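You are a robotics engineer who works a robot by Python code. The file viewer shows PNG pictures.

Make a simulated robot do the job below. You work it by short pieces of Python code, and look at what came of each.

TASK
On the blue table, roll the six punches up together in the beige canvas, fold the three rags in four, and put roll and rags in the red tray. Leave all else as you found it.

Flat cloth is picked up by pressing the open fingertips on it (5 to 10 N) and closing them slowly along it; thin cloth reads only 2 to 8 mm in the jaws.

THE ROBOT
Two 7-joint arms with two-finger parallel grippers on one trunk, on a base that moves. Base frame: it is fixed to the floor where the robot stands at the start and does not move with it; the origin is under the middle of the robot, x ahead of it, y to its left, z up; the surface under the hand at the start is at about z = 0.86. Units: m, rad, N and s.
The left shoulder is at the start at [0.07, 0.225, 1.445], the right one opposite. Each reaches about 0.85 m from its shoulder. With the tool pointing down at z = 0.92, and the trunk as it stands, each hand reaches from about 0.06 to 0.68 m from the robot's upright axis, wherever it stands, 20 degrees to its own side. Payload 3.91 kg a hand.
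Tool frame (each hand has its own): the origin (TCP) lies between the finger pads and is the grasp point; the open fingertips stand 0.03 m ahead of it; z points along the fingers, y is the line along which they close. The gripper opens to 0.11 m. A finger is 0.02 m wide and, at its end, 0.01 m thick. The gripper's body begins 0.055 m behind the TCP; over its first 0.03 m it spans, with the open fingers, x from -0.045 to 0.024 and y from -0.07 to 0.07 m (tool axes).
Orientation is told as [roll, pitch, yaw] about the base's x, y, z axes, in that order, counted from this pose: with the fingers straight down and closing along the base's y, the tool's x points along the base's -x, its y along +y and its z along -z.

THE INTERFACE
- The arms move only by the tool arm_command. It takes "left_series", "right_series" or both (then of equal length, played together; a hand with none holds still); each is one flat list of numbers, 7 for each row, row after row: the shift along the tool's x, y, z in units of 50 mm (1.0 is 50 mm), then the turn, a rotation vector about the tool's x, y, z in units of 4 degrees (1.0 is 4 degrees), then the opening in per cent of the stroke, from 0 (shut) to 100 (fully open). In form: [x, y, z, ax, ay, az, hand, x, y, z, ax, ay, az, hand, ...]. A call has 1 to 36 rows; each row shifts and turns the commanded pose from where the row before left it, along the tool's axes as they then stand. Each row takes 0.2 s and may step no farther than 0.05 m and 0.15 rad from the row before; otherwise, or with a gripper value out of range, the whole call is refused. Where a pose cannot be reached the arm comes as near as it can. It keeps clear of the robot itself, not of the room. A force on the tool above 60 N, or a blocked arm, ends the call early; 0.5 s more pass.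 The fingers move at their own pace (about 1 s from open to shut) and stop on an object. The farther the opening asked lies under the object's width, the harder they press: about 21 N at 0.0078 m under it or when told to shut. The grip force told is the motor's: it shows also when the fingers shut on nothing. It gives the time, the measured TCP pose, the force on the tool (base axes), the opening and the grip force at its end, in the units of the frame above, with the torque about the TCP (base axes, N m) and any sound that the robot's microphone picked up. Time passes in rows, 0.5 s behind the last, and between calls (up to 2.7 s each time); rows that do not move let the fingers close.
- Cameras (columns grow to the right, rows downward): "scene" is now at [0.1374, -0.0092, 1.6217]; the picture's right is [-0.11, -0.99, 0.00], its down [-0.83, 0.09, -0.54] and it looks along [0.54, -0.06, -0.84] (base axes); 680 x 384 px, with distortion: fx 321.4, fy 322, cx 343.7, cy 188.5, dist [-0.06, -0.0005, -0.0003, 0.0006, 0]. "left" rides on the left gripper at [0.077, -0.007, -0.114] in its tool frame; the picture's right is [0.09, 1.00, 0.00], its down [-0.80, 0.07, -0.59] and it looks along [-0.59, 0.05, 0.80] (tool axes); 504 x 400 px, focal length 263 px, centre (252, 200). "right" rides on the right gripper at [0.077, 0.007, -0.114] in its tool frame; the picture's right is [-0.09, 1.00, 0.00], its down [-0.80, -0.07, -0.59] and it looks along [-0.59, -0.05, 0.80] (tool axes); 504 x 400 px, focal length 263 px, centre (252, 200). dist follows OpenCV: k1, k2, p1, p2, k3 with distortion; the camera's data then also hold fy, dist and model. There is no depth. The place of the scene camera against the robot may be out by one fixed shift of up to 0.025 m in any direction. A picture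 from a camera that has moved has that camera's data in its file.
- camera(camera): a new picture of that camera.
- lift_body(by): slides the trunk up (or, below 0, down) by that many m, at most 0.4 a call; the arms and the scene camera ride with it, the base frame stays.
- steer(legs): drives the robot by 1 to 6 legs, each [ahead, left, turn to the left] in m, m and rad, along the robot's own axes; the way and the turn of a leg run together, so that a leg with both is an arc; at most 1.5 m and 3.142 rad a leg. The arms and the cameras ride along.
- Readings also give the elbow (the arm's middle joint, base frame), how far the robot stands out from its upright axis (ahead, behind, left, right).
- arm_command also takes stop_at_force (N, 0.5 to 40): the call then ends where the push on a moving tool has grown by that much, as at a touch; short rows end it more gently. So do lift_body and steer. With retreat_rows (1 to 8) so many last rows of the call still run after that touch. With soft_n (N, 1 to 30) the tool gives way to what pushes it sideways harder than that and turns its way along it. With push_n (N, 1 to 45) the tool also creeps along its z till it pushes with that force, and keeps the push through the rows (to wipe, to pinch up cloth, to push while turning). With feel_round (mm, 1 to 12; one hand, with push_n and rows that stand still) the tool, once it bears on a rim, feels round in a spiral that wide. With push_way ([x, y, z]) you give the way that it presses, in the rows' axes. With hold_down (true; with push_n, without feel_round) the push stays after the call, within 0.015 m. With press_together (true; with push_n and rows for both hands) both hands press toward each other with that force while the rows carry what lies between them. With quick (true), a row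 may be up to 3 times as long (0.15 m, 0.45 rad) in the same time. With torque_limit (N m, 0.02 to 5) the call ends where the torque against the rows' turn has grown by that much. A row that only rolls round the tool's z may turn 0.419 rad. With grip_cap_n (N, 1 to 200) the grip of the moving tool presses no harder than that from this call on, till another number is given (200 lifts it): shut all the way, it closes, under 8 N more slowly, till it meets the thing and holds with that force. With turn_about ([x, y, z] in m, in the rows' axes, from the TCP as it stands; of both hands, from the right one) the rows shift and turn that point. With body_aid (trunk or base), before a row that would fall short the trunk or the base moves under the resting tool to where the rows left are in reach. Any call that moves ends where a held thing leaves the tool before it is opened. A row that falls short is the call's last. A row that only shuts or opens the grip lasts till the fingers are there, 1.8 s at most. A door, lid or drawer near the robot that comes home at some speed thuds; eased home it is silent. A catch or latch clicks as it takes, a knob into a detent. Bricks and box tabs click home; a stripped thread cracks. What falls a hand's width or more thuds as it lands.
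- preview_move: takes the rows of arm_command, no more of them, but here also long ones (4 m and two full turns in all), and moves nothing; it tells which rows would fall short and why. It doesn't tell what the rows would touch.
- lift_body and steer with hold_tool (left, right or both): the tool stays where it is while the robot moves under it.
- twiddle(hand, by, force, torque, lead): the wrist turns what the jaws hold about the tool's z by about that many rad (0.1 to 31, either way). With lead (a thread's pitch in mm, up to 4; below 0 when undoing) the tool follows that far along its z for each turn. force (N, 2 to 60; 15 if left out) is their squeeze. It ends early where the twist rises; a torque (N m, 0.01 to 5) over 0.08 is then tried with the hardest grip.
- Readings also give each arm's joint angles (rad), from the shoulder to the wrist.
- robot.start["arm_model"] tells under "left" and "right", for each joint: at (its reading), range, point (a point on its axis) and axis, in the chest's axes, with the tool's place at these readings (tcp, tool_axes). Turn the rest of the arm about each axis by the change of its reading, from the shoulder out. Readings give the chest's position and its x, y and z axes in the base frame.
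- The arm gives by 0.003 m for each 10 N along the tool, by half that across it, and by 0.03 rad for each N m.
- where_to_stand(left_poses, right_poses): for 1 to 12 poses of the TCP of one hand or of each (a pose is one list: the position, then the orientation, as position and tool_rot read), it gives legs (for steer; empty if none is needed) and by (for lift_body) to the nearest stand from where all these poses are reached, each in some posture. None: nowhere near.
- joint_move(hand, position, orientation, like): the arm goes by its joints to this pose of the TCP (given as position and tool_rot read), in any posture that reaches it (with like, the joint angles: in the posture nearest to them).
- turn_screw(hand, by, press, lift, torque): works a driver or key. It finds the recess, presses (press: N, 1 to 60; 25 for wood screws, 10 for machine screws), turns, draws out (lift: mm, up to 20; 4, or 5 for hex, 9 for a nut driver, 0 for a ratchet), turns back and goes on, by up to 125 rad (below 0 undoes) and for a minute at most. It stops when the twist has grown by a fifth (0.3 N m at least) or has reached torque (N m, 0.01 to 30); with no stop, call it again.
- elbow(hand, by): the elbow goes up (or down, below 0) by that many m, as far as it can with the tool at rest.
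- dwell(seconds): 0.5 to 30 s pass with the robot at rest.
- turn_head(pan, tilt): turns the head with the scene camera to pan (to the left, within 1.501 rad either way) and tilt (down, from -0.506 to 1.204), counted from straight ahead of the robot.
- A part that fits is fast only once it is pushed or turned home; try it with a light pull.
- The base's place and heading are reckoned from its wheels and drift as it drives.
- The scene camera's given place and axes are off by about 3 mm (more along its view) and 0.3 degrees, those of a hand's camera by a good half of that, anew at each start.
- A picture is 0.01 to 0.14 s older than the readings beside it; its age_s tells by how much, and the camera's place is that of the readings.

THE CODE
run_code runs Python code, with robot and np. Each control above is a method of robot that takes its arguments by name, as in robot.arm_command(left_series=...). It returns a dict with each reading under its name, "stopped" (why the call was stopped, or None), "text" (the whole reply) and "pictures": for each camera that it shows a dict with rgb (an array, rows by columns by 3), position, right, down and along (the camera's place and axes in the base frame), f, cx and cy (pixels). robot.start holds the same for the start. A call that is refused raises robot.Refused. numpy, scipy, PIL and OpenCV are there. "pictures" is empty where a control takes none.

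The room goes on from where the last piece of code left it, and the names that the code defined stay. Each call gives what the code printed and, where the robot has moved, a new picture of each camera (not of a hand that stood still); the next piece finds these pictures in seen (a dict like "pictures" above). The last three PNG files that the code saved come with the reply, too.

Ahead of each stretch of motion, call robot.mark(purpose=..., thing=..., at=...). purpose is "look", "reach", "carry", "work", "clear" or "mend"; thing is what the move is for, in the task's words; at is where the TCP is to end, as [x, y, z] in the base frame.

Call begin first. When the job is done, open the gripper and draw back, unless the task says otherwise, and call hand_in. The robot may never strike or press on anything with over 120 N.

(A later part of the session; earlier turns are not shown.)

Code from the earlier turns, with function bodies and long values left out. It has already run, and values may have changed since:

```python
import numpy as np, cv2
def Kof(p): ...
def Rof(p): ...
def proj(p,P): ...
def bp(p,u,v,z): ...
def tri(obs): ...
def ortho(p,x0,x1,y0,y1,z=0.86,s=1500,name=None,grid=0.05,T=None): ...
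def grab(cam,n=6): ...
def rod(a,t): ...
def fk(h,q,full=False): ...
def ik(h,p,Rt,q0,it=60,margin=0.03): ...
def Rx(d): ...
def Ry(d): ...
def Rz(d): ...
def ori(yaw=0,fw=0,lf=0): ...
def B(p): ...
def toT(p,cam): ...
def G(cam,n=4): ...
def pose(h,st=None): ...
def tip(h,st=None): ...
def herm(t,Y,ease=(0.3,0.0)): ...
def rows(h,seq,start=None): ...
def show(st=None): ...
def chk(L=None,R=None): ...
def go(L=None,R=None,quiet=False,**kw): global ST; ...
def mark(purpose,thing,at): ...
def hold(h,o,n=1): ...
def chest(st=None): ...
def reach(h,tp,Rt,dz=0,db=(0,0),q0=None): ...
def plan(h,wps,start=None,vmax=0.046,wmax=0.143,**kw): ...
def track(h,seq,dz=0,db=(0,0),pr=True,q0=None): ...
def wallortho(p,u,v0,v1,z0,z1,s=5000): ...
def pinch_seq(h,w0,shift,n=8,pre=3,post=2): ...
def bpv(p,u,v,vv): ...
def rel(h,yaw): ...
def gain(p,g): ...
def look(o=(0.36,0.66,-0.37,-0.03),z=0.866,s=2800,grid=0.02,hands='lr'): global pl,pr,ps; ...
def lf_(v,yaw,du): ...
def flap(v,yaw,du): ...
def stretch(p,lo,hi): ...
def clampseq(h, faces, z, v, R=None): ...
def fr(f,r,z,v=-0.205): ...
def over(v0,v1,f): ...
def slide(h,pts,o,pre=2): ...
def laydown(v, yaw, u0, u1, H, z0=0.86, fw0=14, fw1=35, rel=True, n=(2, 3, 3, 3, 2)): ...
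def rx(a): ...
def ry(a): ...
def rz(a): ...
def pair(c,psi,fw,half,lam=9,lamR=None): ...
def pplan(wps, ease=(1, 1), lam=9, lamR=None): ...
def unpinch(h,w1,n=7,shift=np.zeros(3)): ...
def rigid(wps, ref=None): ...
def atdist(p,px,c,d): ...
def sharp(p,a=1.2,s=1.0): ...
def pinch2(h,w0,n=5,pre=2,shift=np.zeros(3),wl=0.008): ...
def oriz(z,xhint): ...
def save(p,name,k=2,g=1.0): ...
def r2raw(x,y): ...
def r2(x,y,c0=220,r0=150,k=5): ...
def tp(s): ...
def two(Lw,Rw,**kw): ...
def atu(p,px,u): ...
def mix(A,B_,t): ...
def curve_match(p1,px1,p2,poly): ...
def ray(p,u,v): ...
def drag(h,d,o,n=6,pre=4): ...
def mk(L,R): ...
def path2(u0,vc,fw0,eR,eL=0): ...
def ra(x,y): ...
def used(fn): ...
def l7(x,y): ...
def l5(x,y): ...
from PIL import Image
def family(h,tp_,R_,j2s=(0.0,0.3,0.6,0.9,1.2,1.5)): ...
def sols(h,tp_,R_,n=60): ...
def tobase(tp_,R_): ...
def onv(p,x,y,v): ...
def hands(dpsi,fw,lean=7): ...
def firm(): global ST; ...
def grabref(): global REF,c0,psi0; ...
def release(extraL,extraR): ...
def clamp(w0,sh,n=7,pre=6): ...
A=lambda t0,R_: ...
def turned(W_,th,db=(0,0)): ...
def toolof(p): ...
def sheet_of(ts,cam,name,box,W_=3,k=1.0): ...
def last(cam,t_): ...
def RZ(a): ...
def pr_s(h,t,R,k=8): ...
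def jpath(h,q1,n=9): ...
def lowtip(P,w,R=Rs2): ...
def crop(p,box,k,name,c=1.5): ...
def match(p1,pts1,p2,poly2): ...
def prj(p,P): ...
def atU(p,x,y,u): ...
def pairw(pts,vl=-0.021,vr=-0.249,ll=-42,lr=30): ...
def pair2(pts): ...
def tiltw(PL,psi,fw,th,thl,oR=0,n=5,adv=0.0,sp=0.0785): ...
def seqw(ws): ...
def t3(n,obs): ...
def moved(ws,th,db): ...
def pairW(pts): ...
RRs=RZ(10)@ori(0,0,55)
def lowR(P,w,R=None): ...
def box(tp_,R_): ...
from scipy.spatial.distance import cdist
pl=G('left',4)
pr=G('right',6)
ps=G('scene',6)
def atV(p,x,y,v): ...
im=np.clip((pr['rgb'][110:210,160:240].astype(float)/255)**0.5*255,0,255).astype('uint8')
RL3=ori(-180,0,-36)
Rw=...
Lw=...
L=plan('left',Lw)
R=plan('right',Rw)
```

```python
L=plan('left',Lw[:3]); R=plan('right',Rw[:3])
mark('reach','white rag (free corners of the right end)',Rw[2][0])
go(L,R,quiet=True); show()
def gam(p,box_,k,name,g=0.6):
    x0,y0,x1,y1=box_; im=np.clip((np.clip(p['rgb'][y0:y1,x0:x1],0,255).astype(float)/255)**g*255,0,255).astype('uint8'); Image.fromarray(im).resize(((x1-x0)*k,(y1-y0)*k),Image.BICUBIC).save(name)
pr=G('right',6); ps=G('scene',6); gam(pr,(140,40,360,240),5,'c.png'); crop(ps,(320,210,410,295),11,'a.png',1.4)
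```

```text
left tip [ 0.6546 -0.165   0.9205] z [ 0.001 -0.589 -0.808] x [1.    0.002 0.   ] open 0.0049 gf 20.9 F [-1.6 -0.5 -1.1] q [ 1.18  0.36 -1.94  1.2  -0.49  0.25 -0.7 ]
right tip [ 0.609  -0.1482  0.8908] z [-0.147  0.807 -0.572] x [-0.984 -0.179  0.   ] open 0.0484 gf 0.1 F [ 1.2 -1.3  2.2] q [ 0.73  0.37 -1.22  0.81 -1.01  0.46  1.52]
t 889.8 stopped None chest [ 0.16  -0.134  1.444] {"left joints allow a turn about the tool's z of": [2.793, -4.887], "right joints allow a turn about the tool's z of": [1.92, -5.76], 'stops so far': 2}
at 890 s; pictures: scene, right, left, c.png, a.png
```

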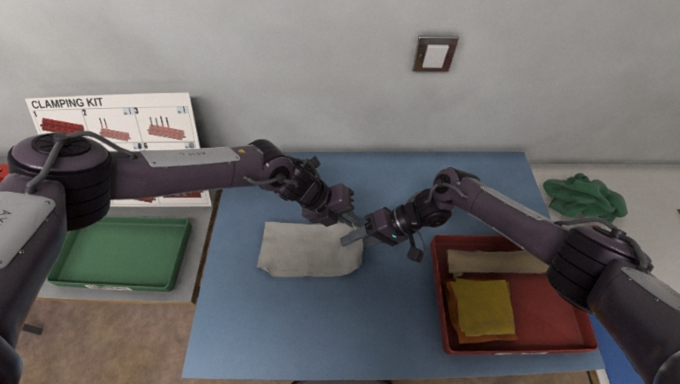

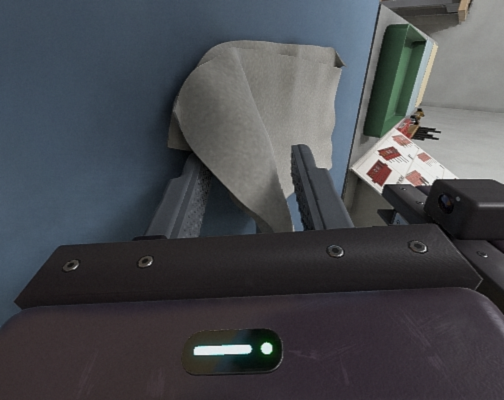

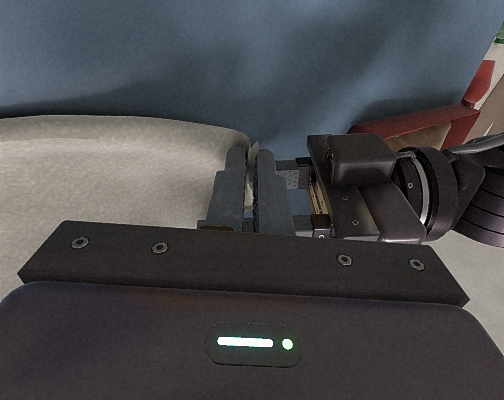

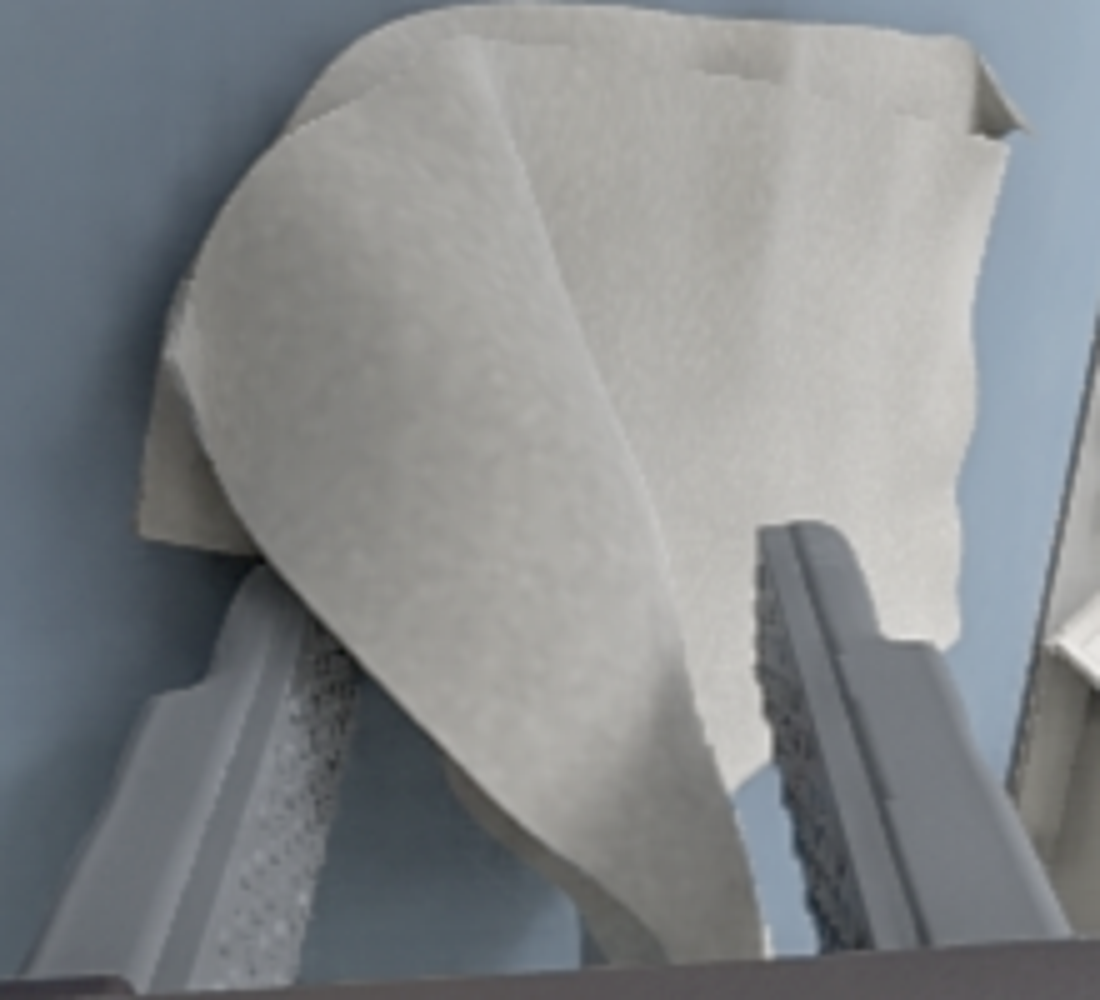

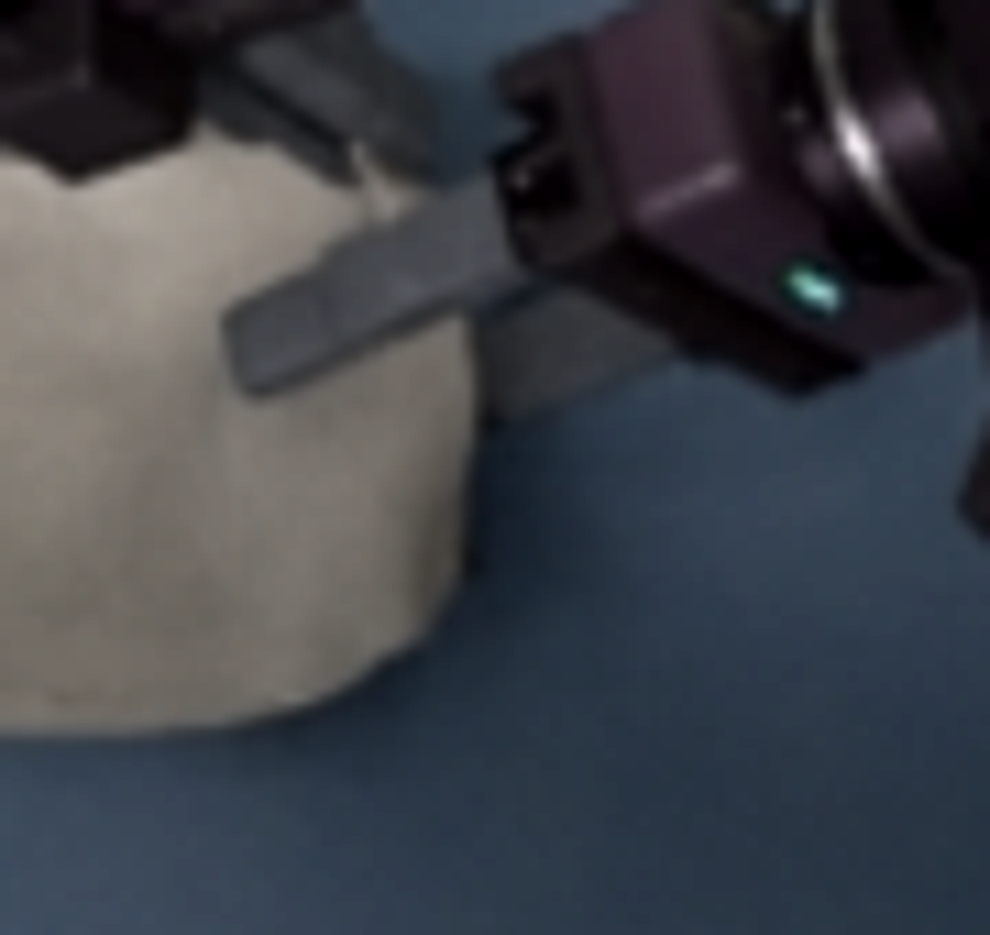

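```python
RW=ori(90,0,66)
Rw=[lowR((0.615,-0.195,0.874),0.05)+(3,),((0.61,-0.20,0.93),mix(RRs,RW,0.3),0.055,4),((0.605,-0.19,0.975),RW,0.06,8)]
Lw=[((0.654,-0.163,0.925),RL3,0,3),((0.64,-0.135,0.985),ori(-170,0,-25),0,4),((0.615,-0.09,1.07),ori(-125,5,-5),0,8)]
L=plan('left',Lw); R=plan('right',Rw); t=chk(L,R)['text']; print(len(L),len(R))
for a,b in zip(Lw,Rw): print(np.round(cdist(box(np.array(a[0]),a[1]),box(np.array(b[0]),b[1])).min(),3), np.round(np.array(b[0])+b[1]@np.array([0.077,0,-0.144]),3))
print(np.round(np.array(track('left',L,pr=False))[[-1]],2),np.round(np.array(track('right',R,pr=False))[[-1]],2))
```

```text
left 17 rows; max step 0.022 m 0.120 rad
right 17 rows; max step 0.013 m 0.130 rad
every row is in reach
15 17
0.047 [ 0.557 -0.31   0.977]
0.075 [ 0.554 -0.346  0.979]
0.145 [ 0.605 -0.353  0.963]
[[ 1.48  0.45 -1.73  1.72 -1.28 -0.16  0.65  0.  ]] [[ 0.71  0.77 -1.33  1.32 -0.62  0.64  0.38  0.19]]
at 890 s; pictures: scene
```

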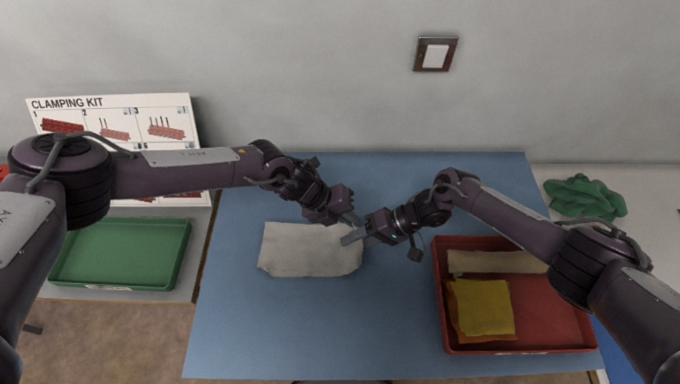

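```python
Rw[1]=Rw[1][:3]+(6,); Lw[1]=Lw[1][:3]+(6,)
L=plan('left',Lw); R=plan('right',Rw)
mark('mend','white rag (raise its end to take the free corners in the air)',(0.615,-0.09,1.07))
go(L,R,quiet=True); show()
pl=G('left',4); pr=G('right',6); ps=G('scene',6); crop(pl,(120,0,400,240),4,'b.png',1.3); gam(pr,(130,20,380,240),5,'c.png',0.8); crop(ps,(260,170,400,295),8,'a.png',1.4)
```

```text
left tip [ 0.6146 -0.0898  1.0702] z [ 0.09  -0.088 -0.992] x [ 0.569  0.822 -0.021] open 0.0046 gf 20.7 F [ 1.2 -0.5 -4.2] q [ 1.51  0.45 -1.75  1.74 -1.26 -0.16  0.67]
right tip [ 0.6052 -0.1903  0.9752] z [ 0.001  0.912 -0.409] x [ 0.005 -0.409 -0.912] open 0.0582 gf 0.0 F [ 1.6 -1.   2.5] q [ 0.71  0.78 -1.34  1.34 -0.61  0.63  0.38]
t 894.5 stopped None chest [ 0.159 -0.135  1.443] {"left joints allow a turn about the tool's z of": [4.014, -2.443], "right joints allow a turn about the tool's z of": [3.142, -4.189], 'stops so far': 2}
at 895 s; pictures: scene, right, left, b.png, c.png, a.png
```

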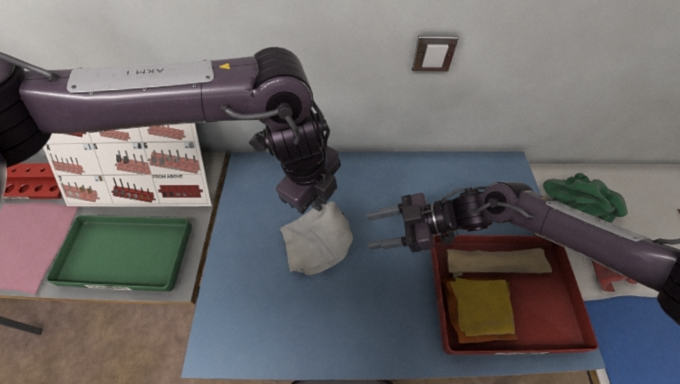

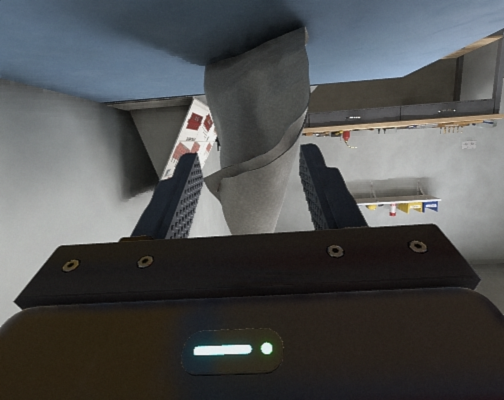

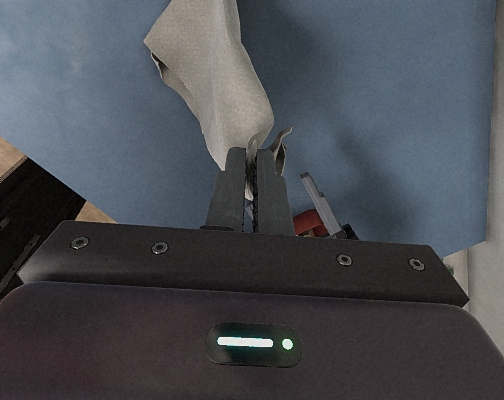

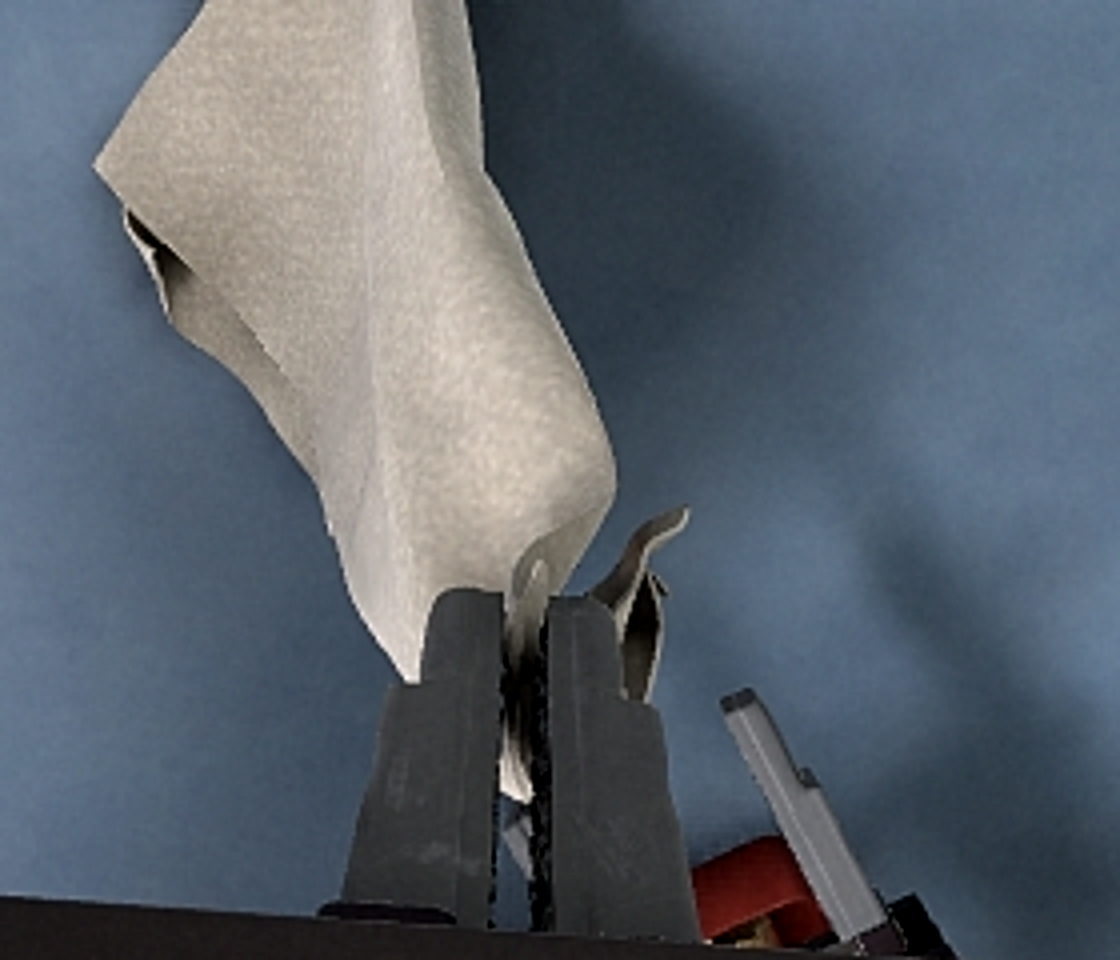

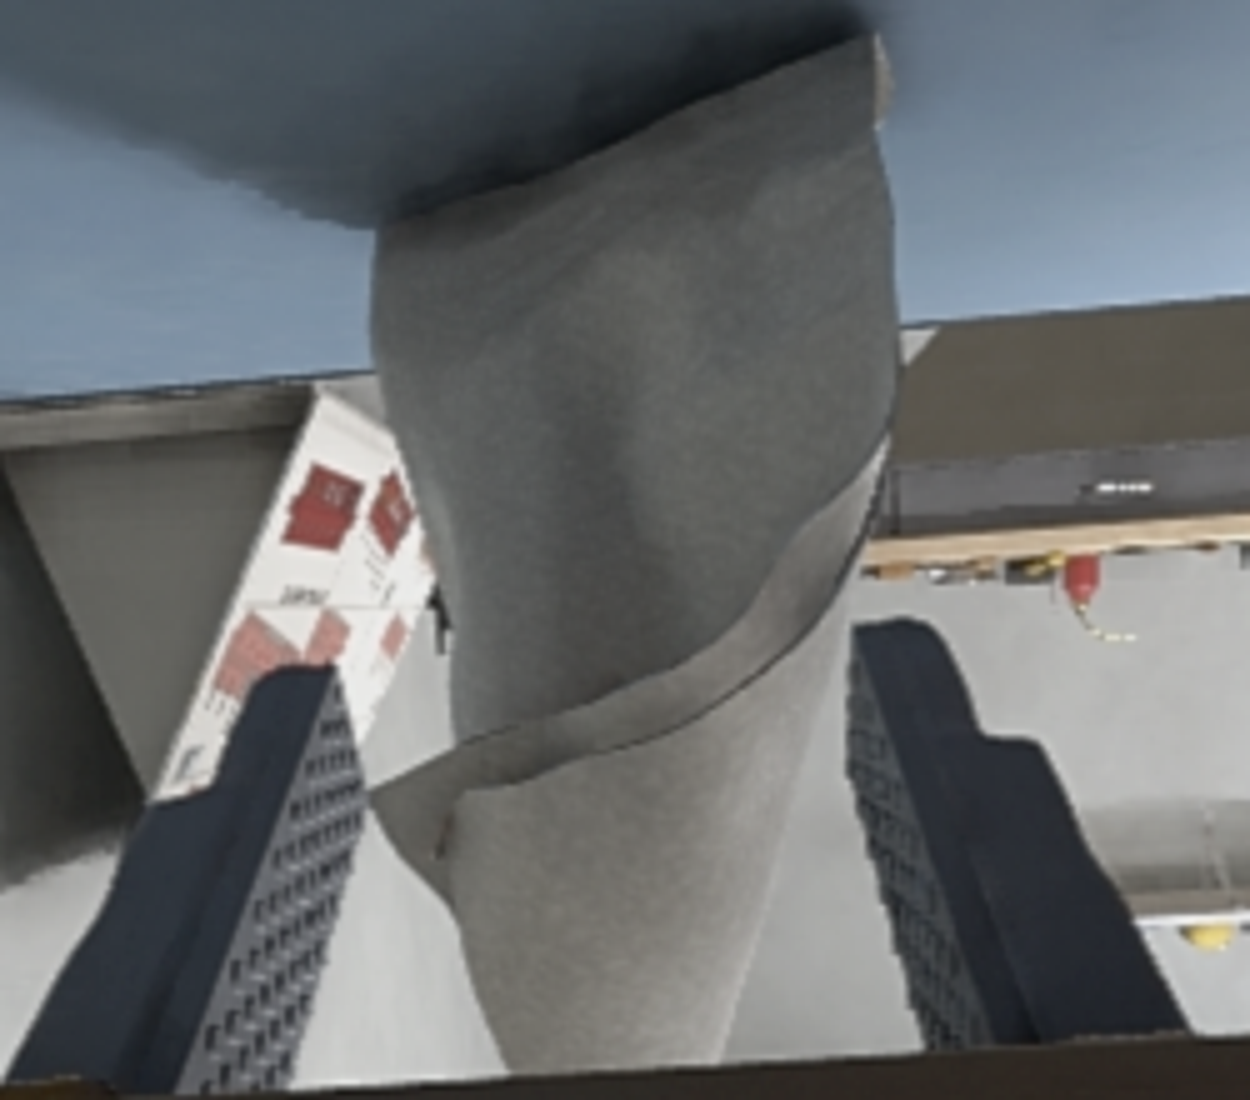

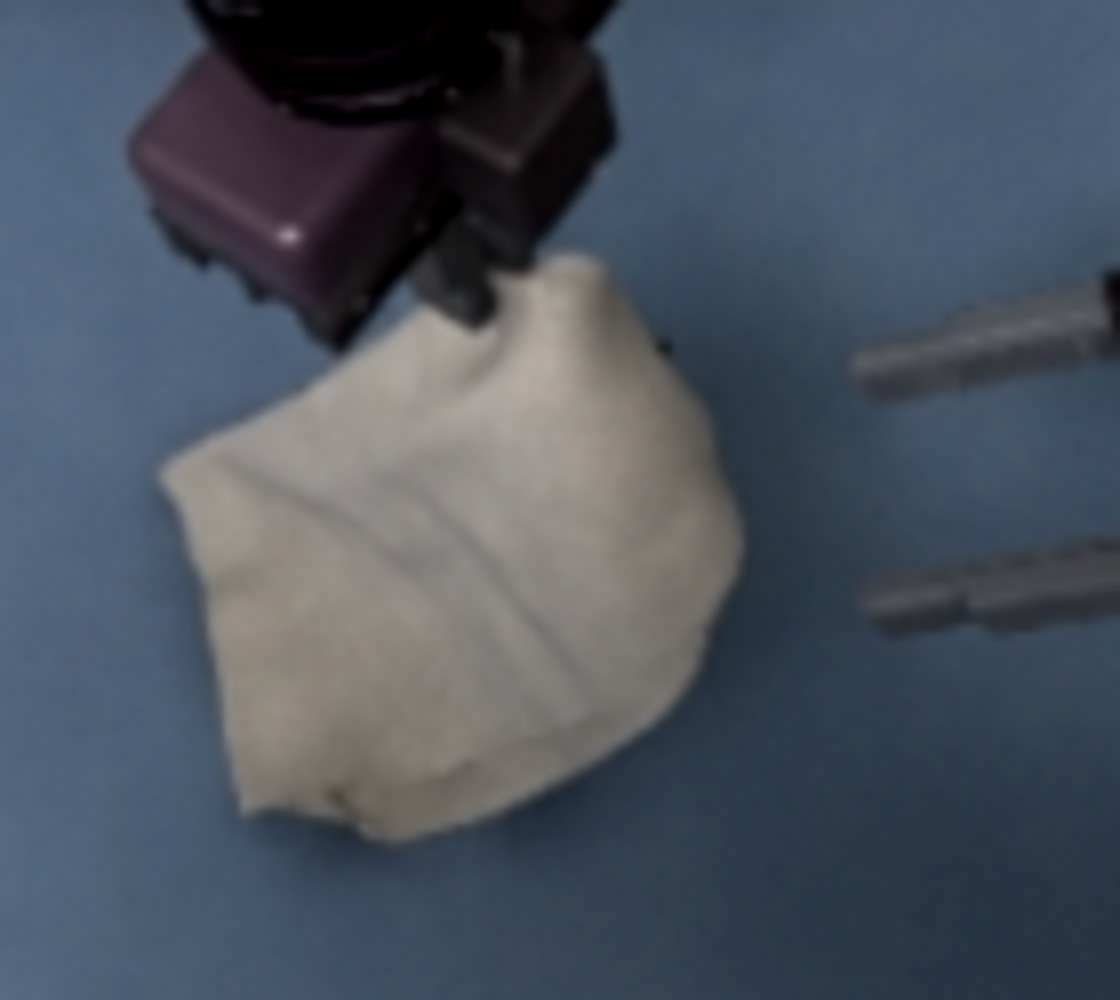

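```python
t3('lower corner',[(pr,203.5,180),(pl,292,128)])
t3('lower corner s',[(pr,203.5,180),(ps,343.5,213.5)])
t3('upper corner',[(pr,217.5,191.5),(pl,286.5,147.5)])
print('upper free edge'); match(pr,[(224,178),(245,172),(270,163),(290,147),(304,122)],ps,[(341,211),(345,216),(349,223),(353,237),(350,245),(345,254),(335,260),(320,266)])
```

```text
lower corner [ 0.65   -0.1251  0.9926] 2.5
lower corner s [ 0.6462 -0.1404  0.9897] 2.8
upper corner [ 0.6375 -0.134   1.0023] 2.1
upper free edge
[224 178] [346.4 218.4] [ 0.6308 -0.146   0.9899] 0.0
[245 172] [350.1 226.7] [ 0.613  -0.154   0.9854] 0.1
[270 163] [352.6 235.6] [ 0.5941 -0.1594  0.9797] 0.2
[290 147] [350.3 244.1] [ 0.5786 -0.1546  0.9695] 0.3
[304 122] [345.6 252.9] [ 0.5659 -0.1443  0.9518] 0.0
at 895 s; pictures: none, as the robot has not moved
```

```python
RW=ori(90,0,72)
Lw=[((0.615,-0.07,1.15),ori(-150,8,-3),0,6),((0.615,-0.06,1.19),ori(-220,8,0),0,10)]
Rw=[((0.605,-0.19,1.04),mix(ori(90,0,66),RW,0.6),0.06,6),((0.605,-0.18,1.085),RW,0.06,10)]
L=plan('left',Lw); R=plan('right',Rw); t=chk(L,R)['text']; print(len(L),len(R))
print(np.round(np.array(track('left',L,pr=False))[[-1]],2),np.round(np.array(track('right',R,pr=False))[[-1]],2))
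if 'short' not in t:
    mark('mend','white rag (turn its free corners toward the right hand)',(0.615,-0.06,1.19))
    go(L,R,quiet=True); show()
    pl=G('left',4); pr=G('right',6); ps=G('scene',6); crop(pl,(120,0,400,240),4,'b.png',1.3); gam(pr,(130,0,380,240),5,'c.png',0.8); crop(ps,(250,140,410,280),8,'a.png',1.4)
```

```text
left 16 rows; max step 0.017 m 0.140 rad
right 16 rows; max step 0.012 m 0.013 rad
every row is in reach
16 16
[[ 1.86  0.48 -1.78  1.89 -1.4   0.08 -0.87  0.12]] [[ 0.72  0.93 -1.19  1.61 -0.62  0.63  0.56  0.01]]
left tip [ 0.6152 -0.0606  1.1904] z [ 0.143  0.    -0.99 ] x [ 0.758 -0.643  0.11 ] open 0.0046 gf 21.4 F [ 1.4 -0.2 -2.8] q [ 2.04  0.44 -1.98  1.93 -1.22  0.18 -0.8 ]
right tip [ 0.6053 -0.1804  1.0846] z [ 0.001  0.951 -0.308] x [ 0.001 -0.308 -0.951] open 0.0582 gf 0.0 F [ 1.7 -0.7  1.2] q [ 0.71  0.93 -1.18  1.62 -0.62  0.63  0.56]
t 898.1 stopped None chest [ 0.159 -0.135  1.444] {"left joints allow a turn about the tool's z of": [2.443, -3.84], "right joints allow a turn about the tool's z of": [2.793, -4.189], 'stops so far': 2}
at 900 s; pictures: scene, right, left, b.png, c.png, a.png
```

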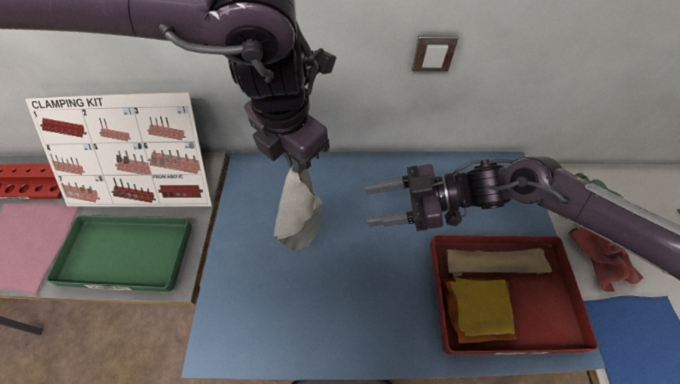

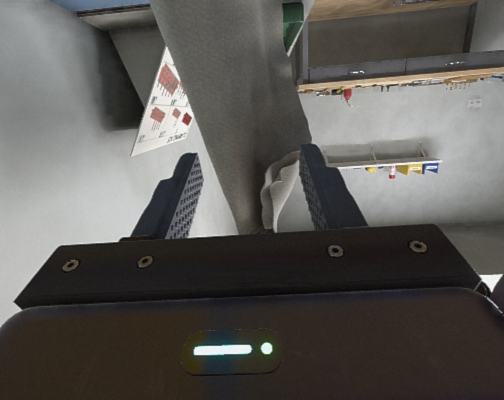

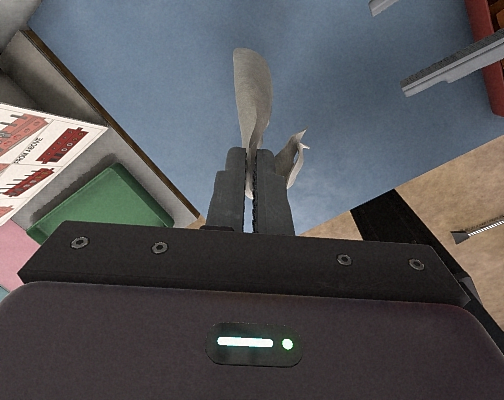

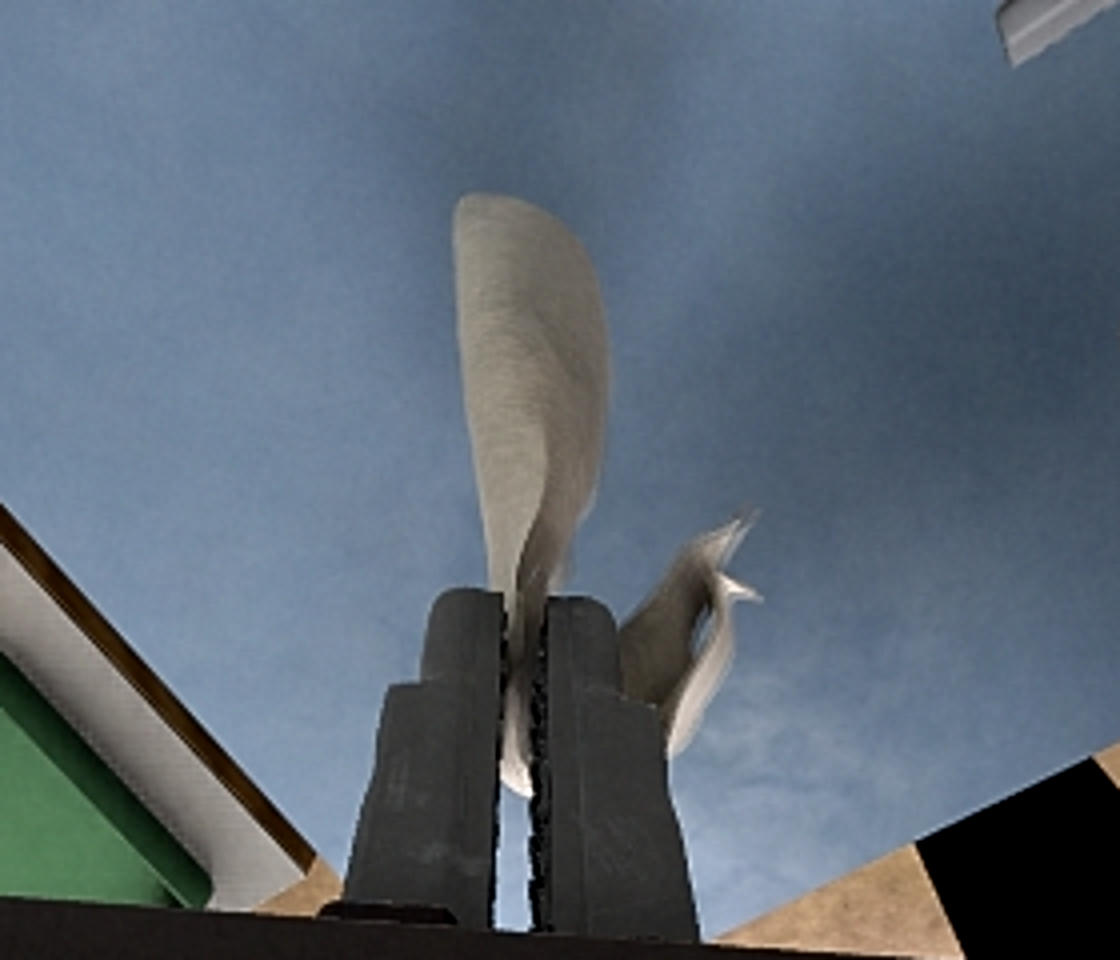

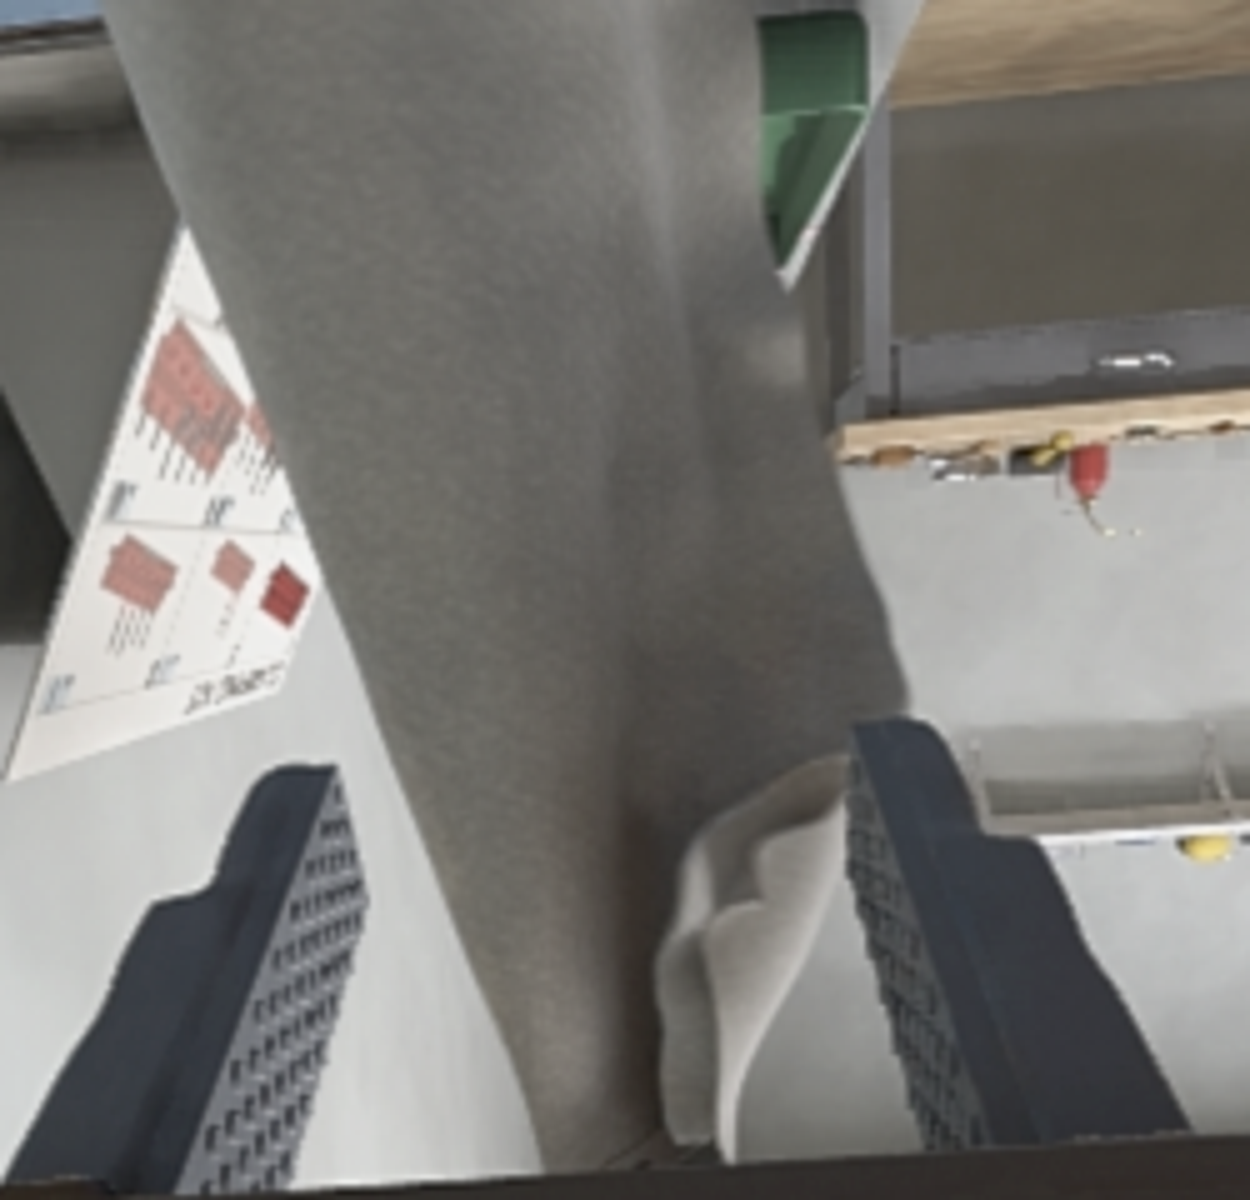

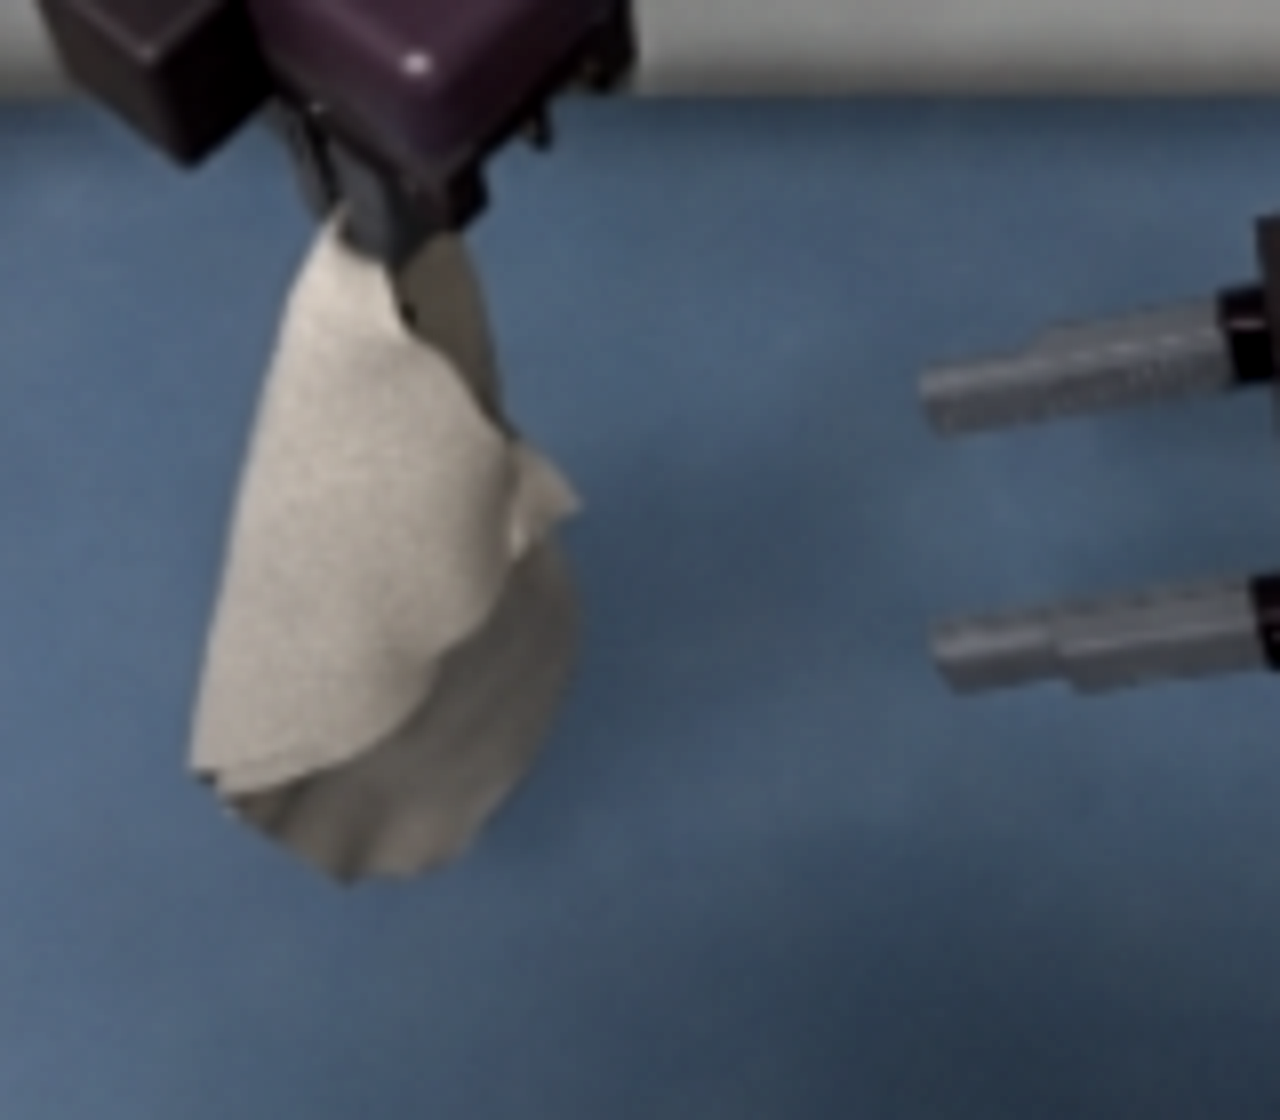

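```python
pl=G('left',4); pr=G('right',6); ps=G('scene',6)
gam(pr,(240,130,320,240),11,'c.png',0.8); crop(pl,(260,110,330,200),12,'b.png',1.3); crop(ps,(280,165,335,235),16,'a.png',1.5)
```

```text
at 900 s; pictures: c.png, b.png, a.png
```

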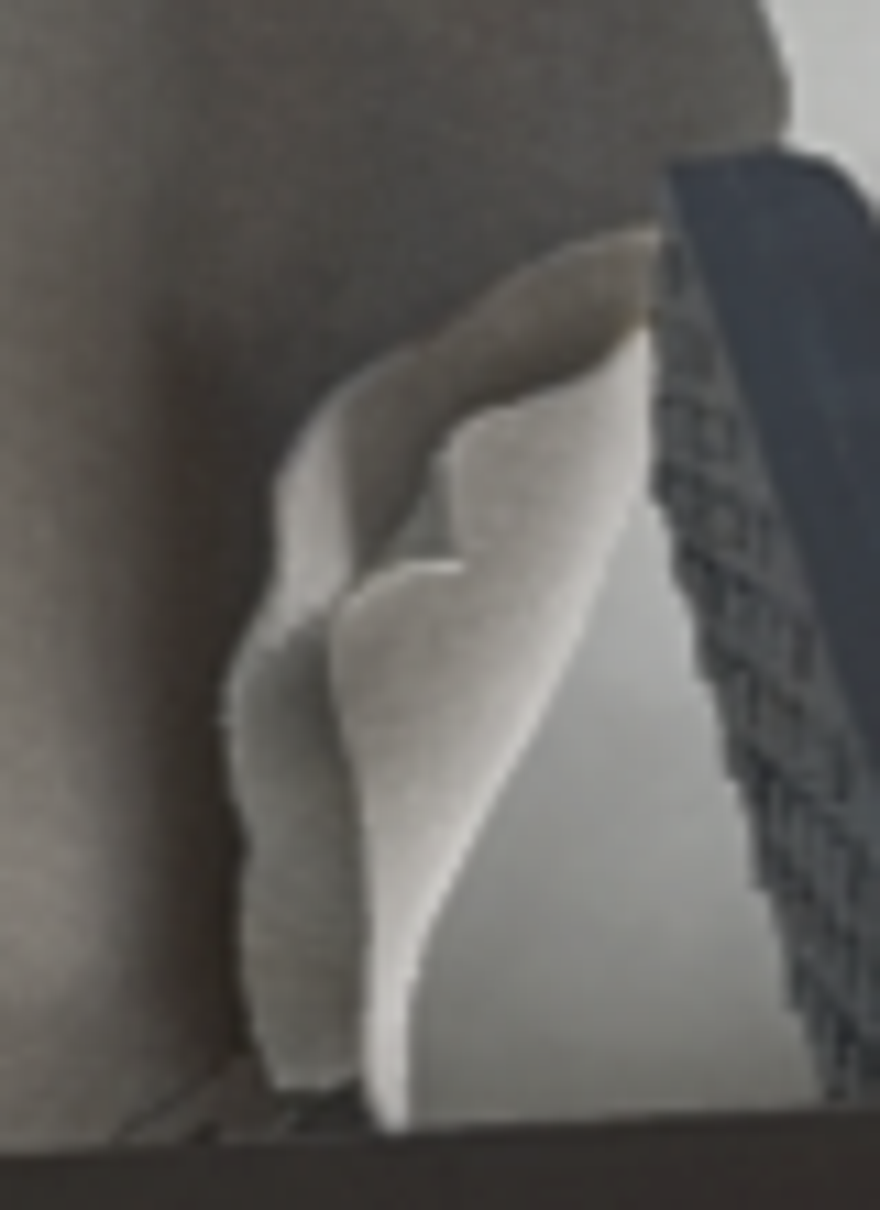

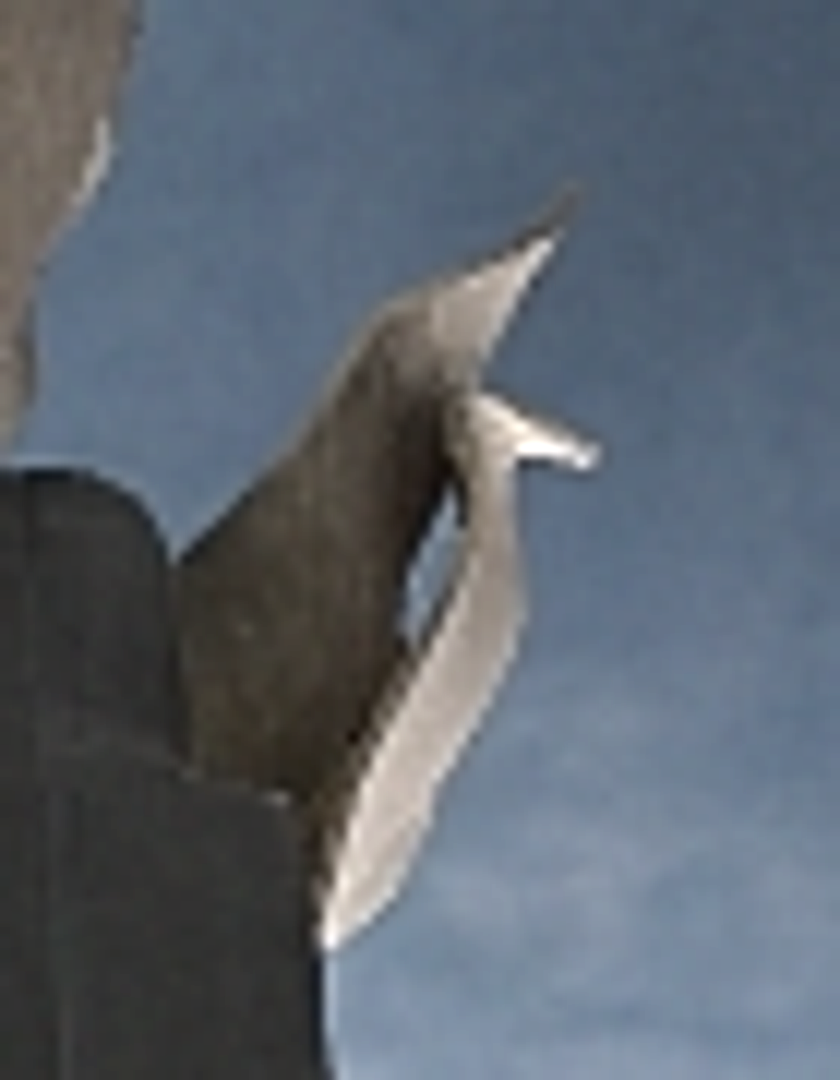

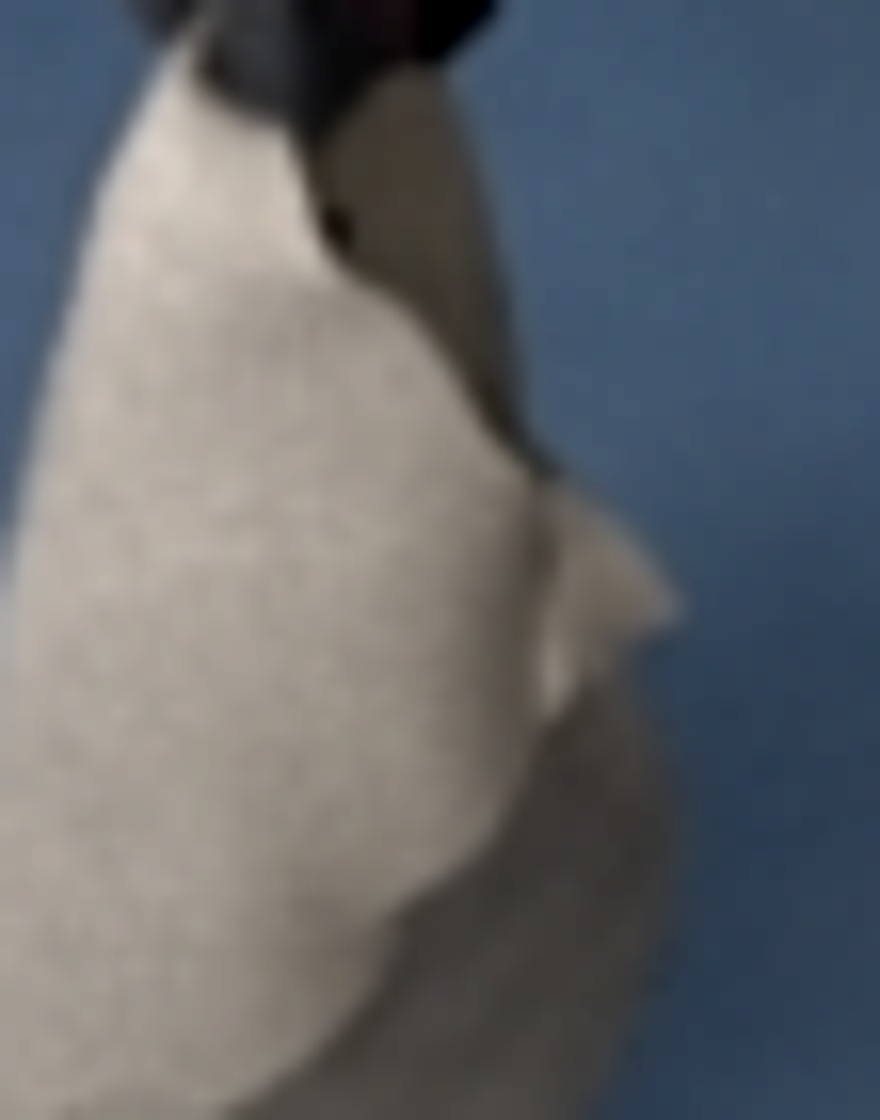

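```python
t3('lower corner',[(pl,308.3,125),(ps,322.8,203)])
t3('lower corner3',[(pl,308.3,125),(ps,322.8,203),(pr,263.5,189)])
t3('upper corner',[(pl,309.7,148),(pr,282.5,181.5)])
t3('upper corner3',[(pl,309.7,148),(ps,314.5,209.5),(pr,282.5,181.5)])
print('upper hem'); match(pr,[(271,186),(272,200),(273.5,215),(275,230)],ps,[(314.5,209),(314.5,200),(313.5,195),(309,190.5),(305,184.5),(300.5,181),(298,174)])
print('upper free edge'); match(pr,[(281,171),(287,166),(296,162)],ps,[(314.5,209.5),(311,217),(305,222),(303,228),(294,235),(280,238)])
print('lower free edge'); match(pr,[(266,172),(278,162),(290,153),(299,151)],ps,[(322.8,203),(318,207),(314.5,211),(311,217),(305,223),(303,229),(294,236),(280,239)])
```

```text
lower corner [ 0.596  -0.1     1.1136] 2.4
lower corner3 [ 0.597  -0.1009  1.1226] 3.9
upper corner [ 0.581  -0.0895  1.1232] 0.2
upper corner3 [ 0.5799 -0.0892  1.122 ] 1.3
upper hem
[271 186] [314.5 200.8] [ 0.5926 -0.0884  1.127 ] 0.1
[272 200] [313.7 196.2] [ 0.5926 -0.0882  1.142 ] 0.0
[273.5 215. ] [309.1 190.6] [ 0.5918 -0.082   1.1609] 0.0
[275 230] [304.7 184.3] [ 0.591  -0.0766  1.181 ] 0.0
upper free edge
[281 171] [314.3 209.9] [ 0.582  -0.0875  1.1129] 0.0
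[287 166] [312.4 214. ] [ 0.5757 -0.0841  1.1091] 0.1
[296 162] [308.2 219.3] [ 0.5659 -0.077   1.1072] 0.0
lower free edge
[266 172] [322.1 203.6] [ 0.5969 -0.1008  1.1099] 0.1
[278 162] [314.3 211.3] [ 0.5844 -0.0867  1.1039] 0.1
[290 153] [309.1 218.9] [ 0.5717 -0.0773  1.0977] 0.1
[299 151] [304.7 224. ] [ 0.5616 -0.0699  1.0975] 0.1
at 900 s; pictures: none, as the robot has not moved
```

```python
RC=RZ(20)@ori(90,0,77); zc=RC[:,2]; print(np.round(zc,2))
PC=np.array([0.5865,-0.0715,1.130])
R=plan('right',[(PC-0.05*zc,RC,0.04,5),(PC-0.02*zc,RC,0.038,3)]); t=chk(None,R)['text']
if 'short' not in t:
    mark('reach','white rag (free corners of the held end)',PC)
    go(None,R,quiet=True); show()
    pl=G('left',4); pr=G('right',6); ps=G('scene',6)
    gam(pr,(170,90,330,240),7,'c.png',0.8); crop(pl,(220,70,400,240),6,'b.png',1.3); crop(ps,(275,160,375,245),11,'a.png',1.4)
```

```text
[-0.33  0.92 -0.22]
right 8 rows; max step 0.021 m 0.094 rad
every row is in reach
left tip [ 0.6157 -0.0596  1.1901] z [ 0.141 -0.001 -0.99 ] x [ 0.755 -0.647  0.108] open 0.0046 gf 21.3 F [ 0.2 -1.9 -0.6] q [ 2.04  0.44 -1.98  1.93 -1.22  0.18 -0.81]
right tip [ 0.5931 -0.0888  1.1345] z [-0.334  0.915 -0.225] x [ 0.072 -0.213 -0.974] open 0.0374 gf 0.2 F [ 2.7 -0.9  1.6] q [ 0.98  0.61 -1.32  1.4  -0.88  0.82  0.45]
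t 902.2 stopped None chest [ 0.159 -0.134  1.444] {"right joints allow a turn about the tool's z of": [2.793, -4.538], 'stops so far': 2}
at 902 s; pictures: scene, right, c.png, b.png, a.png
```

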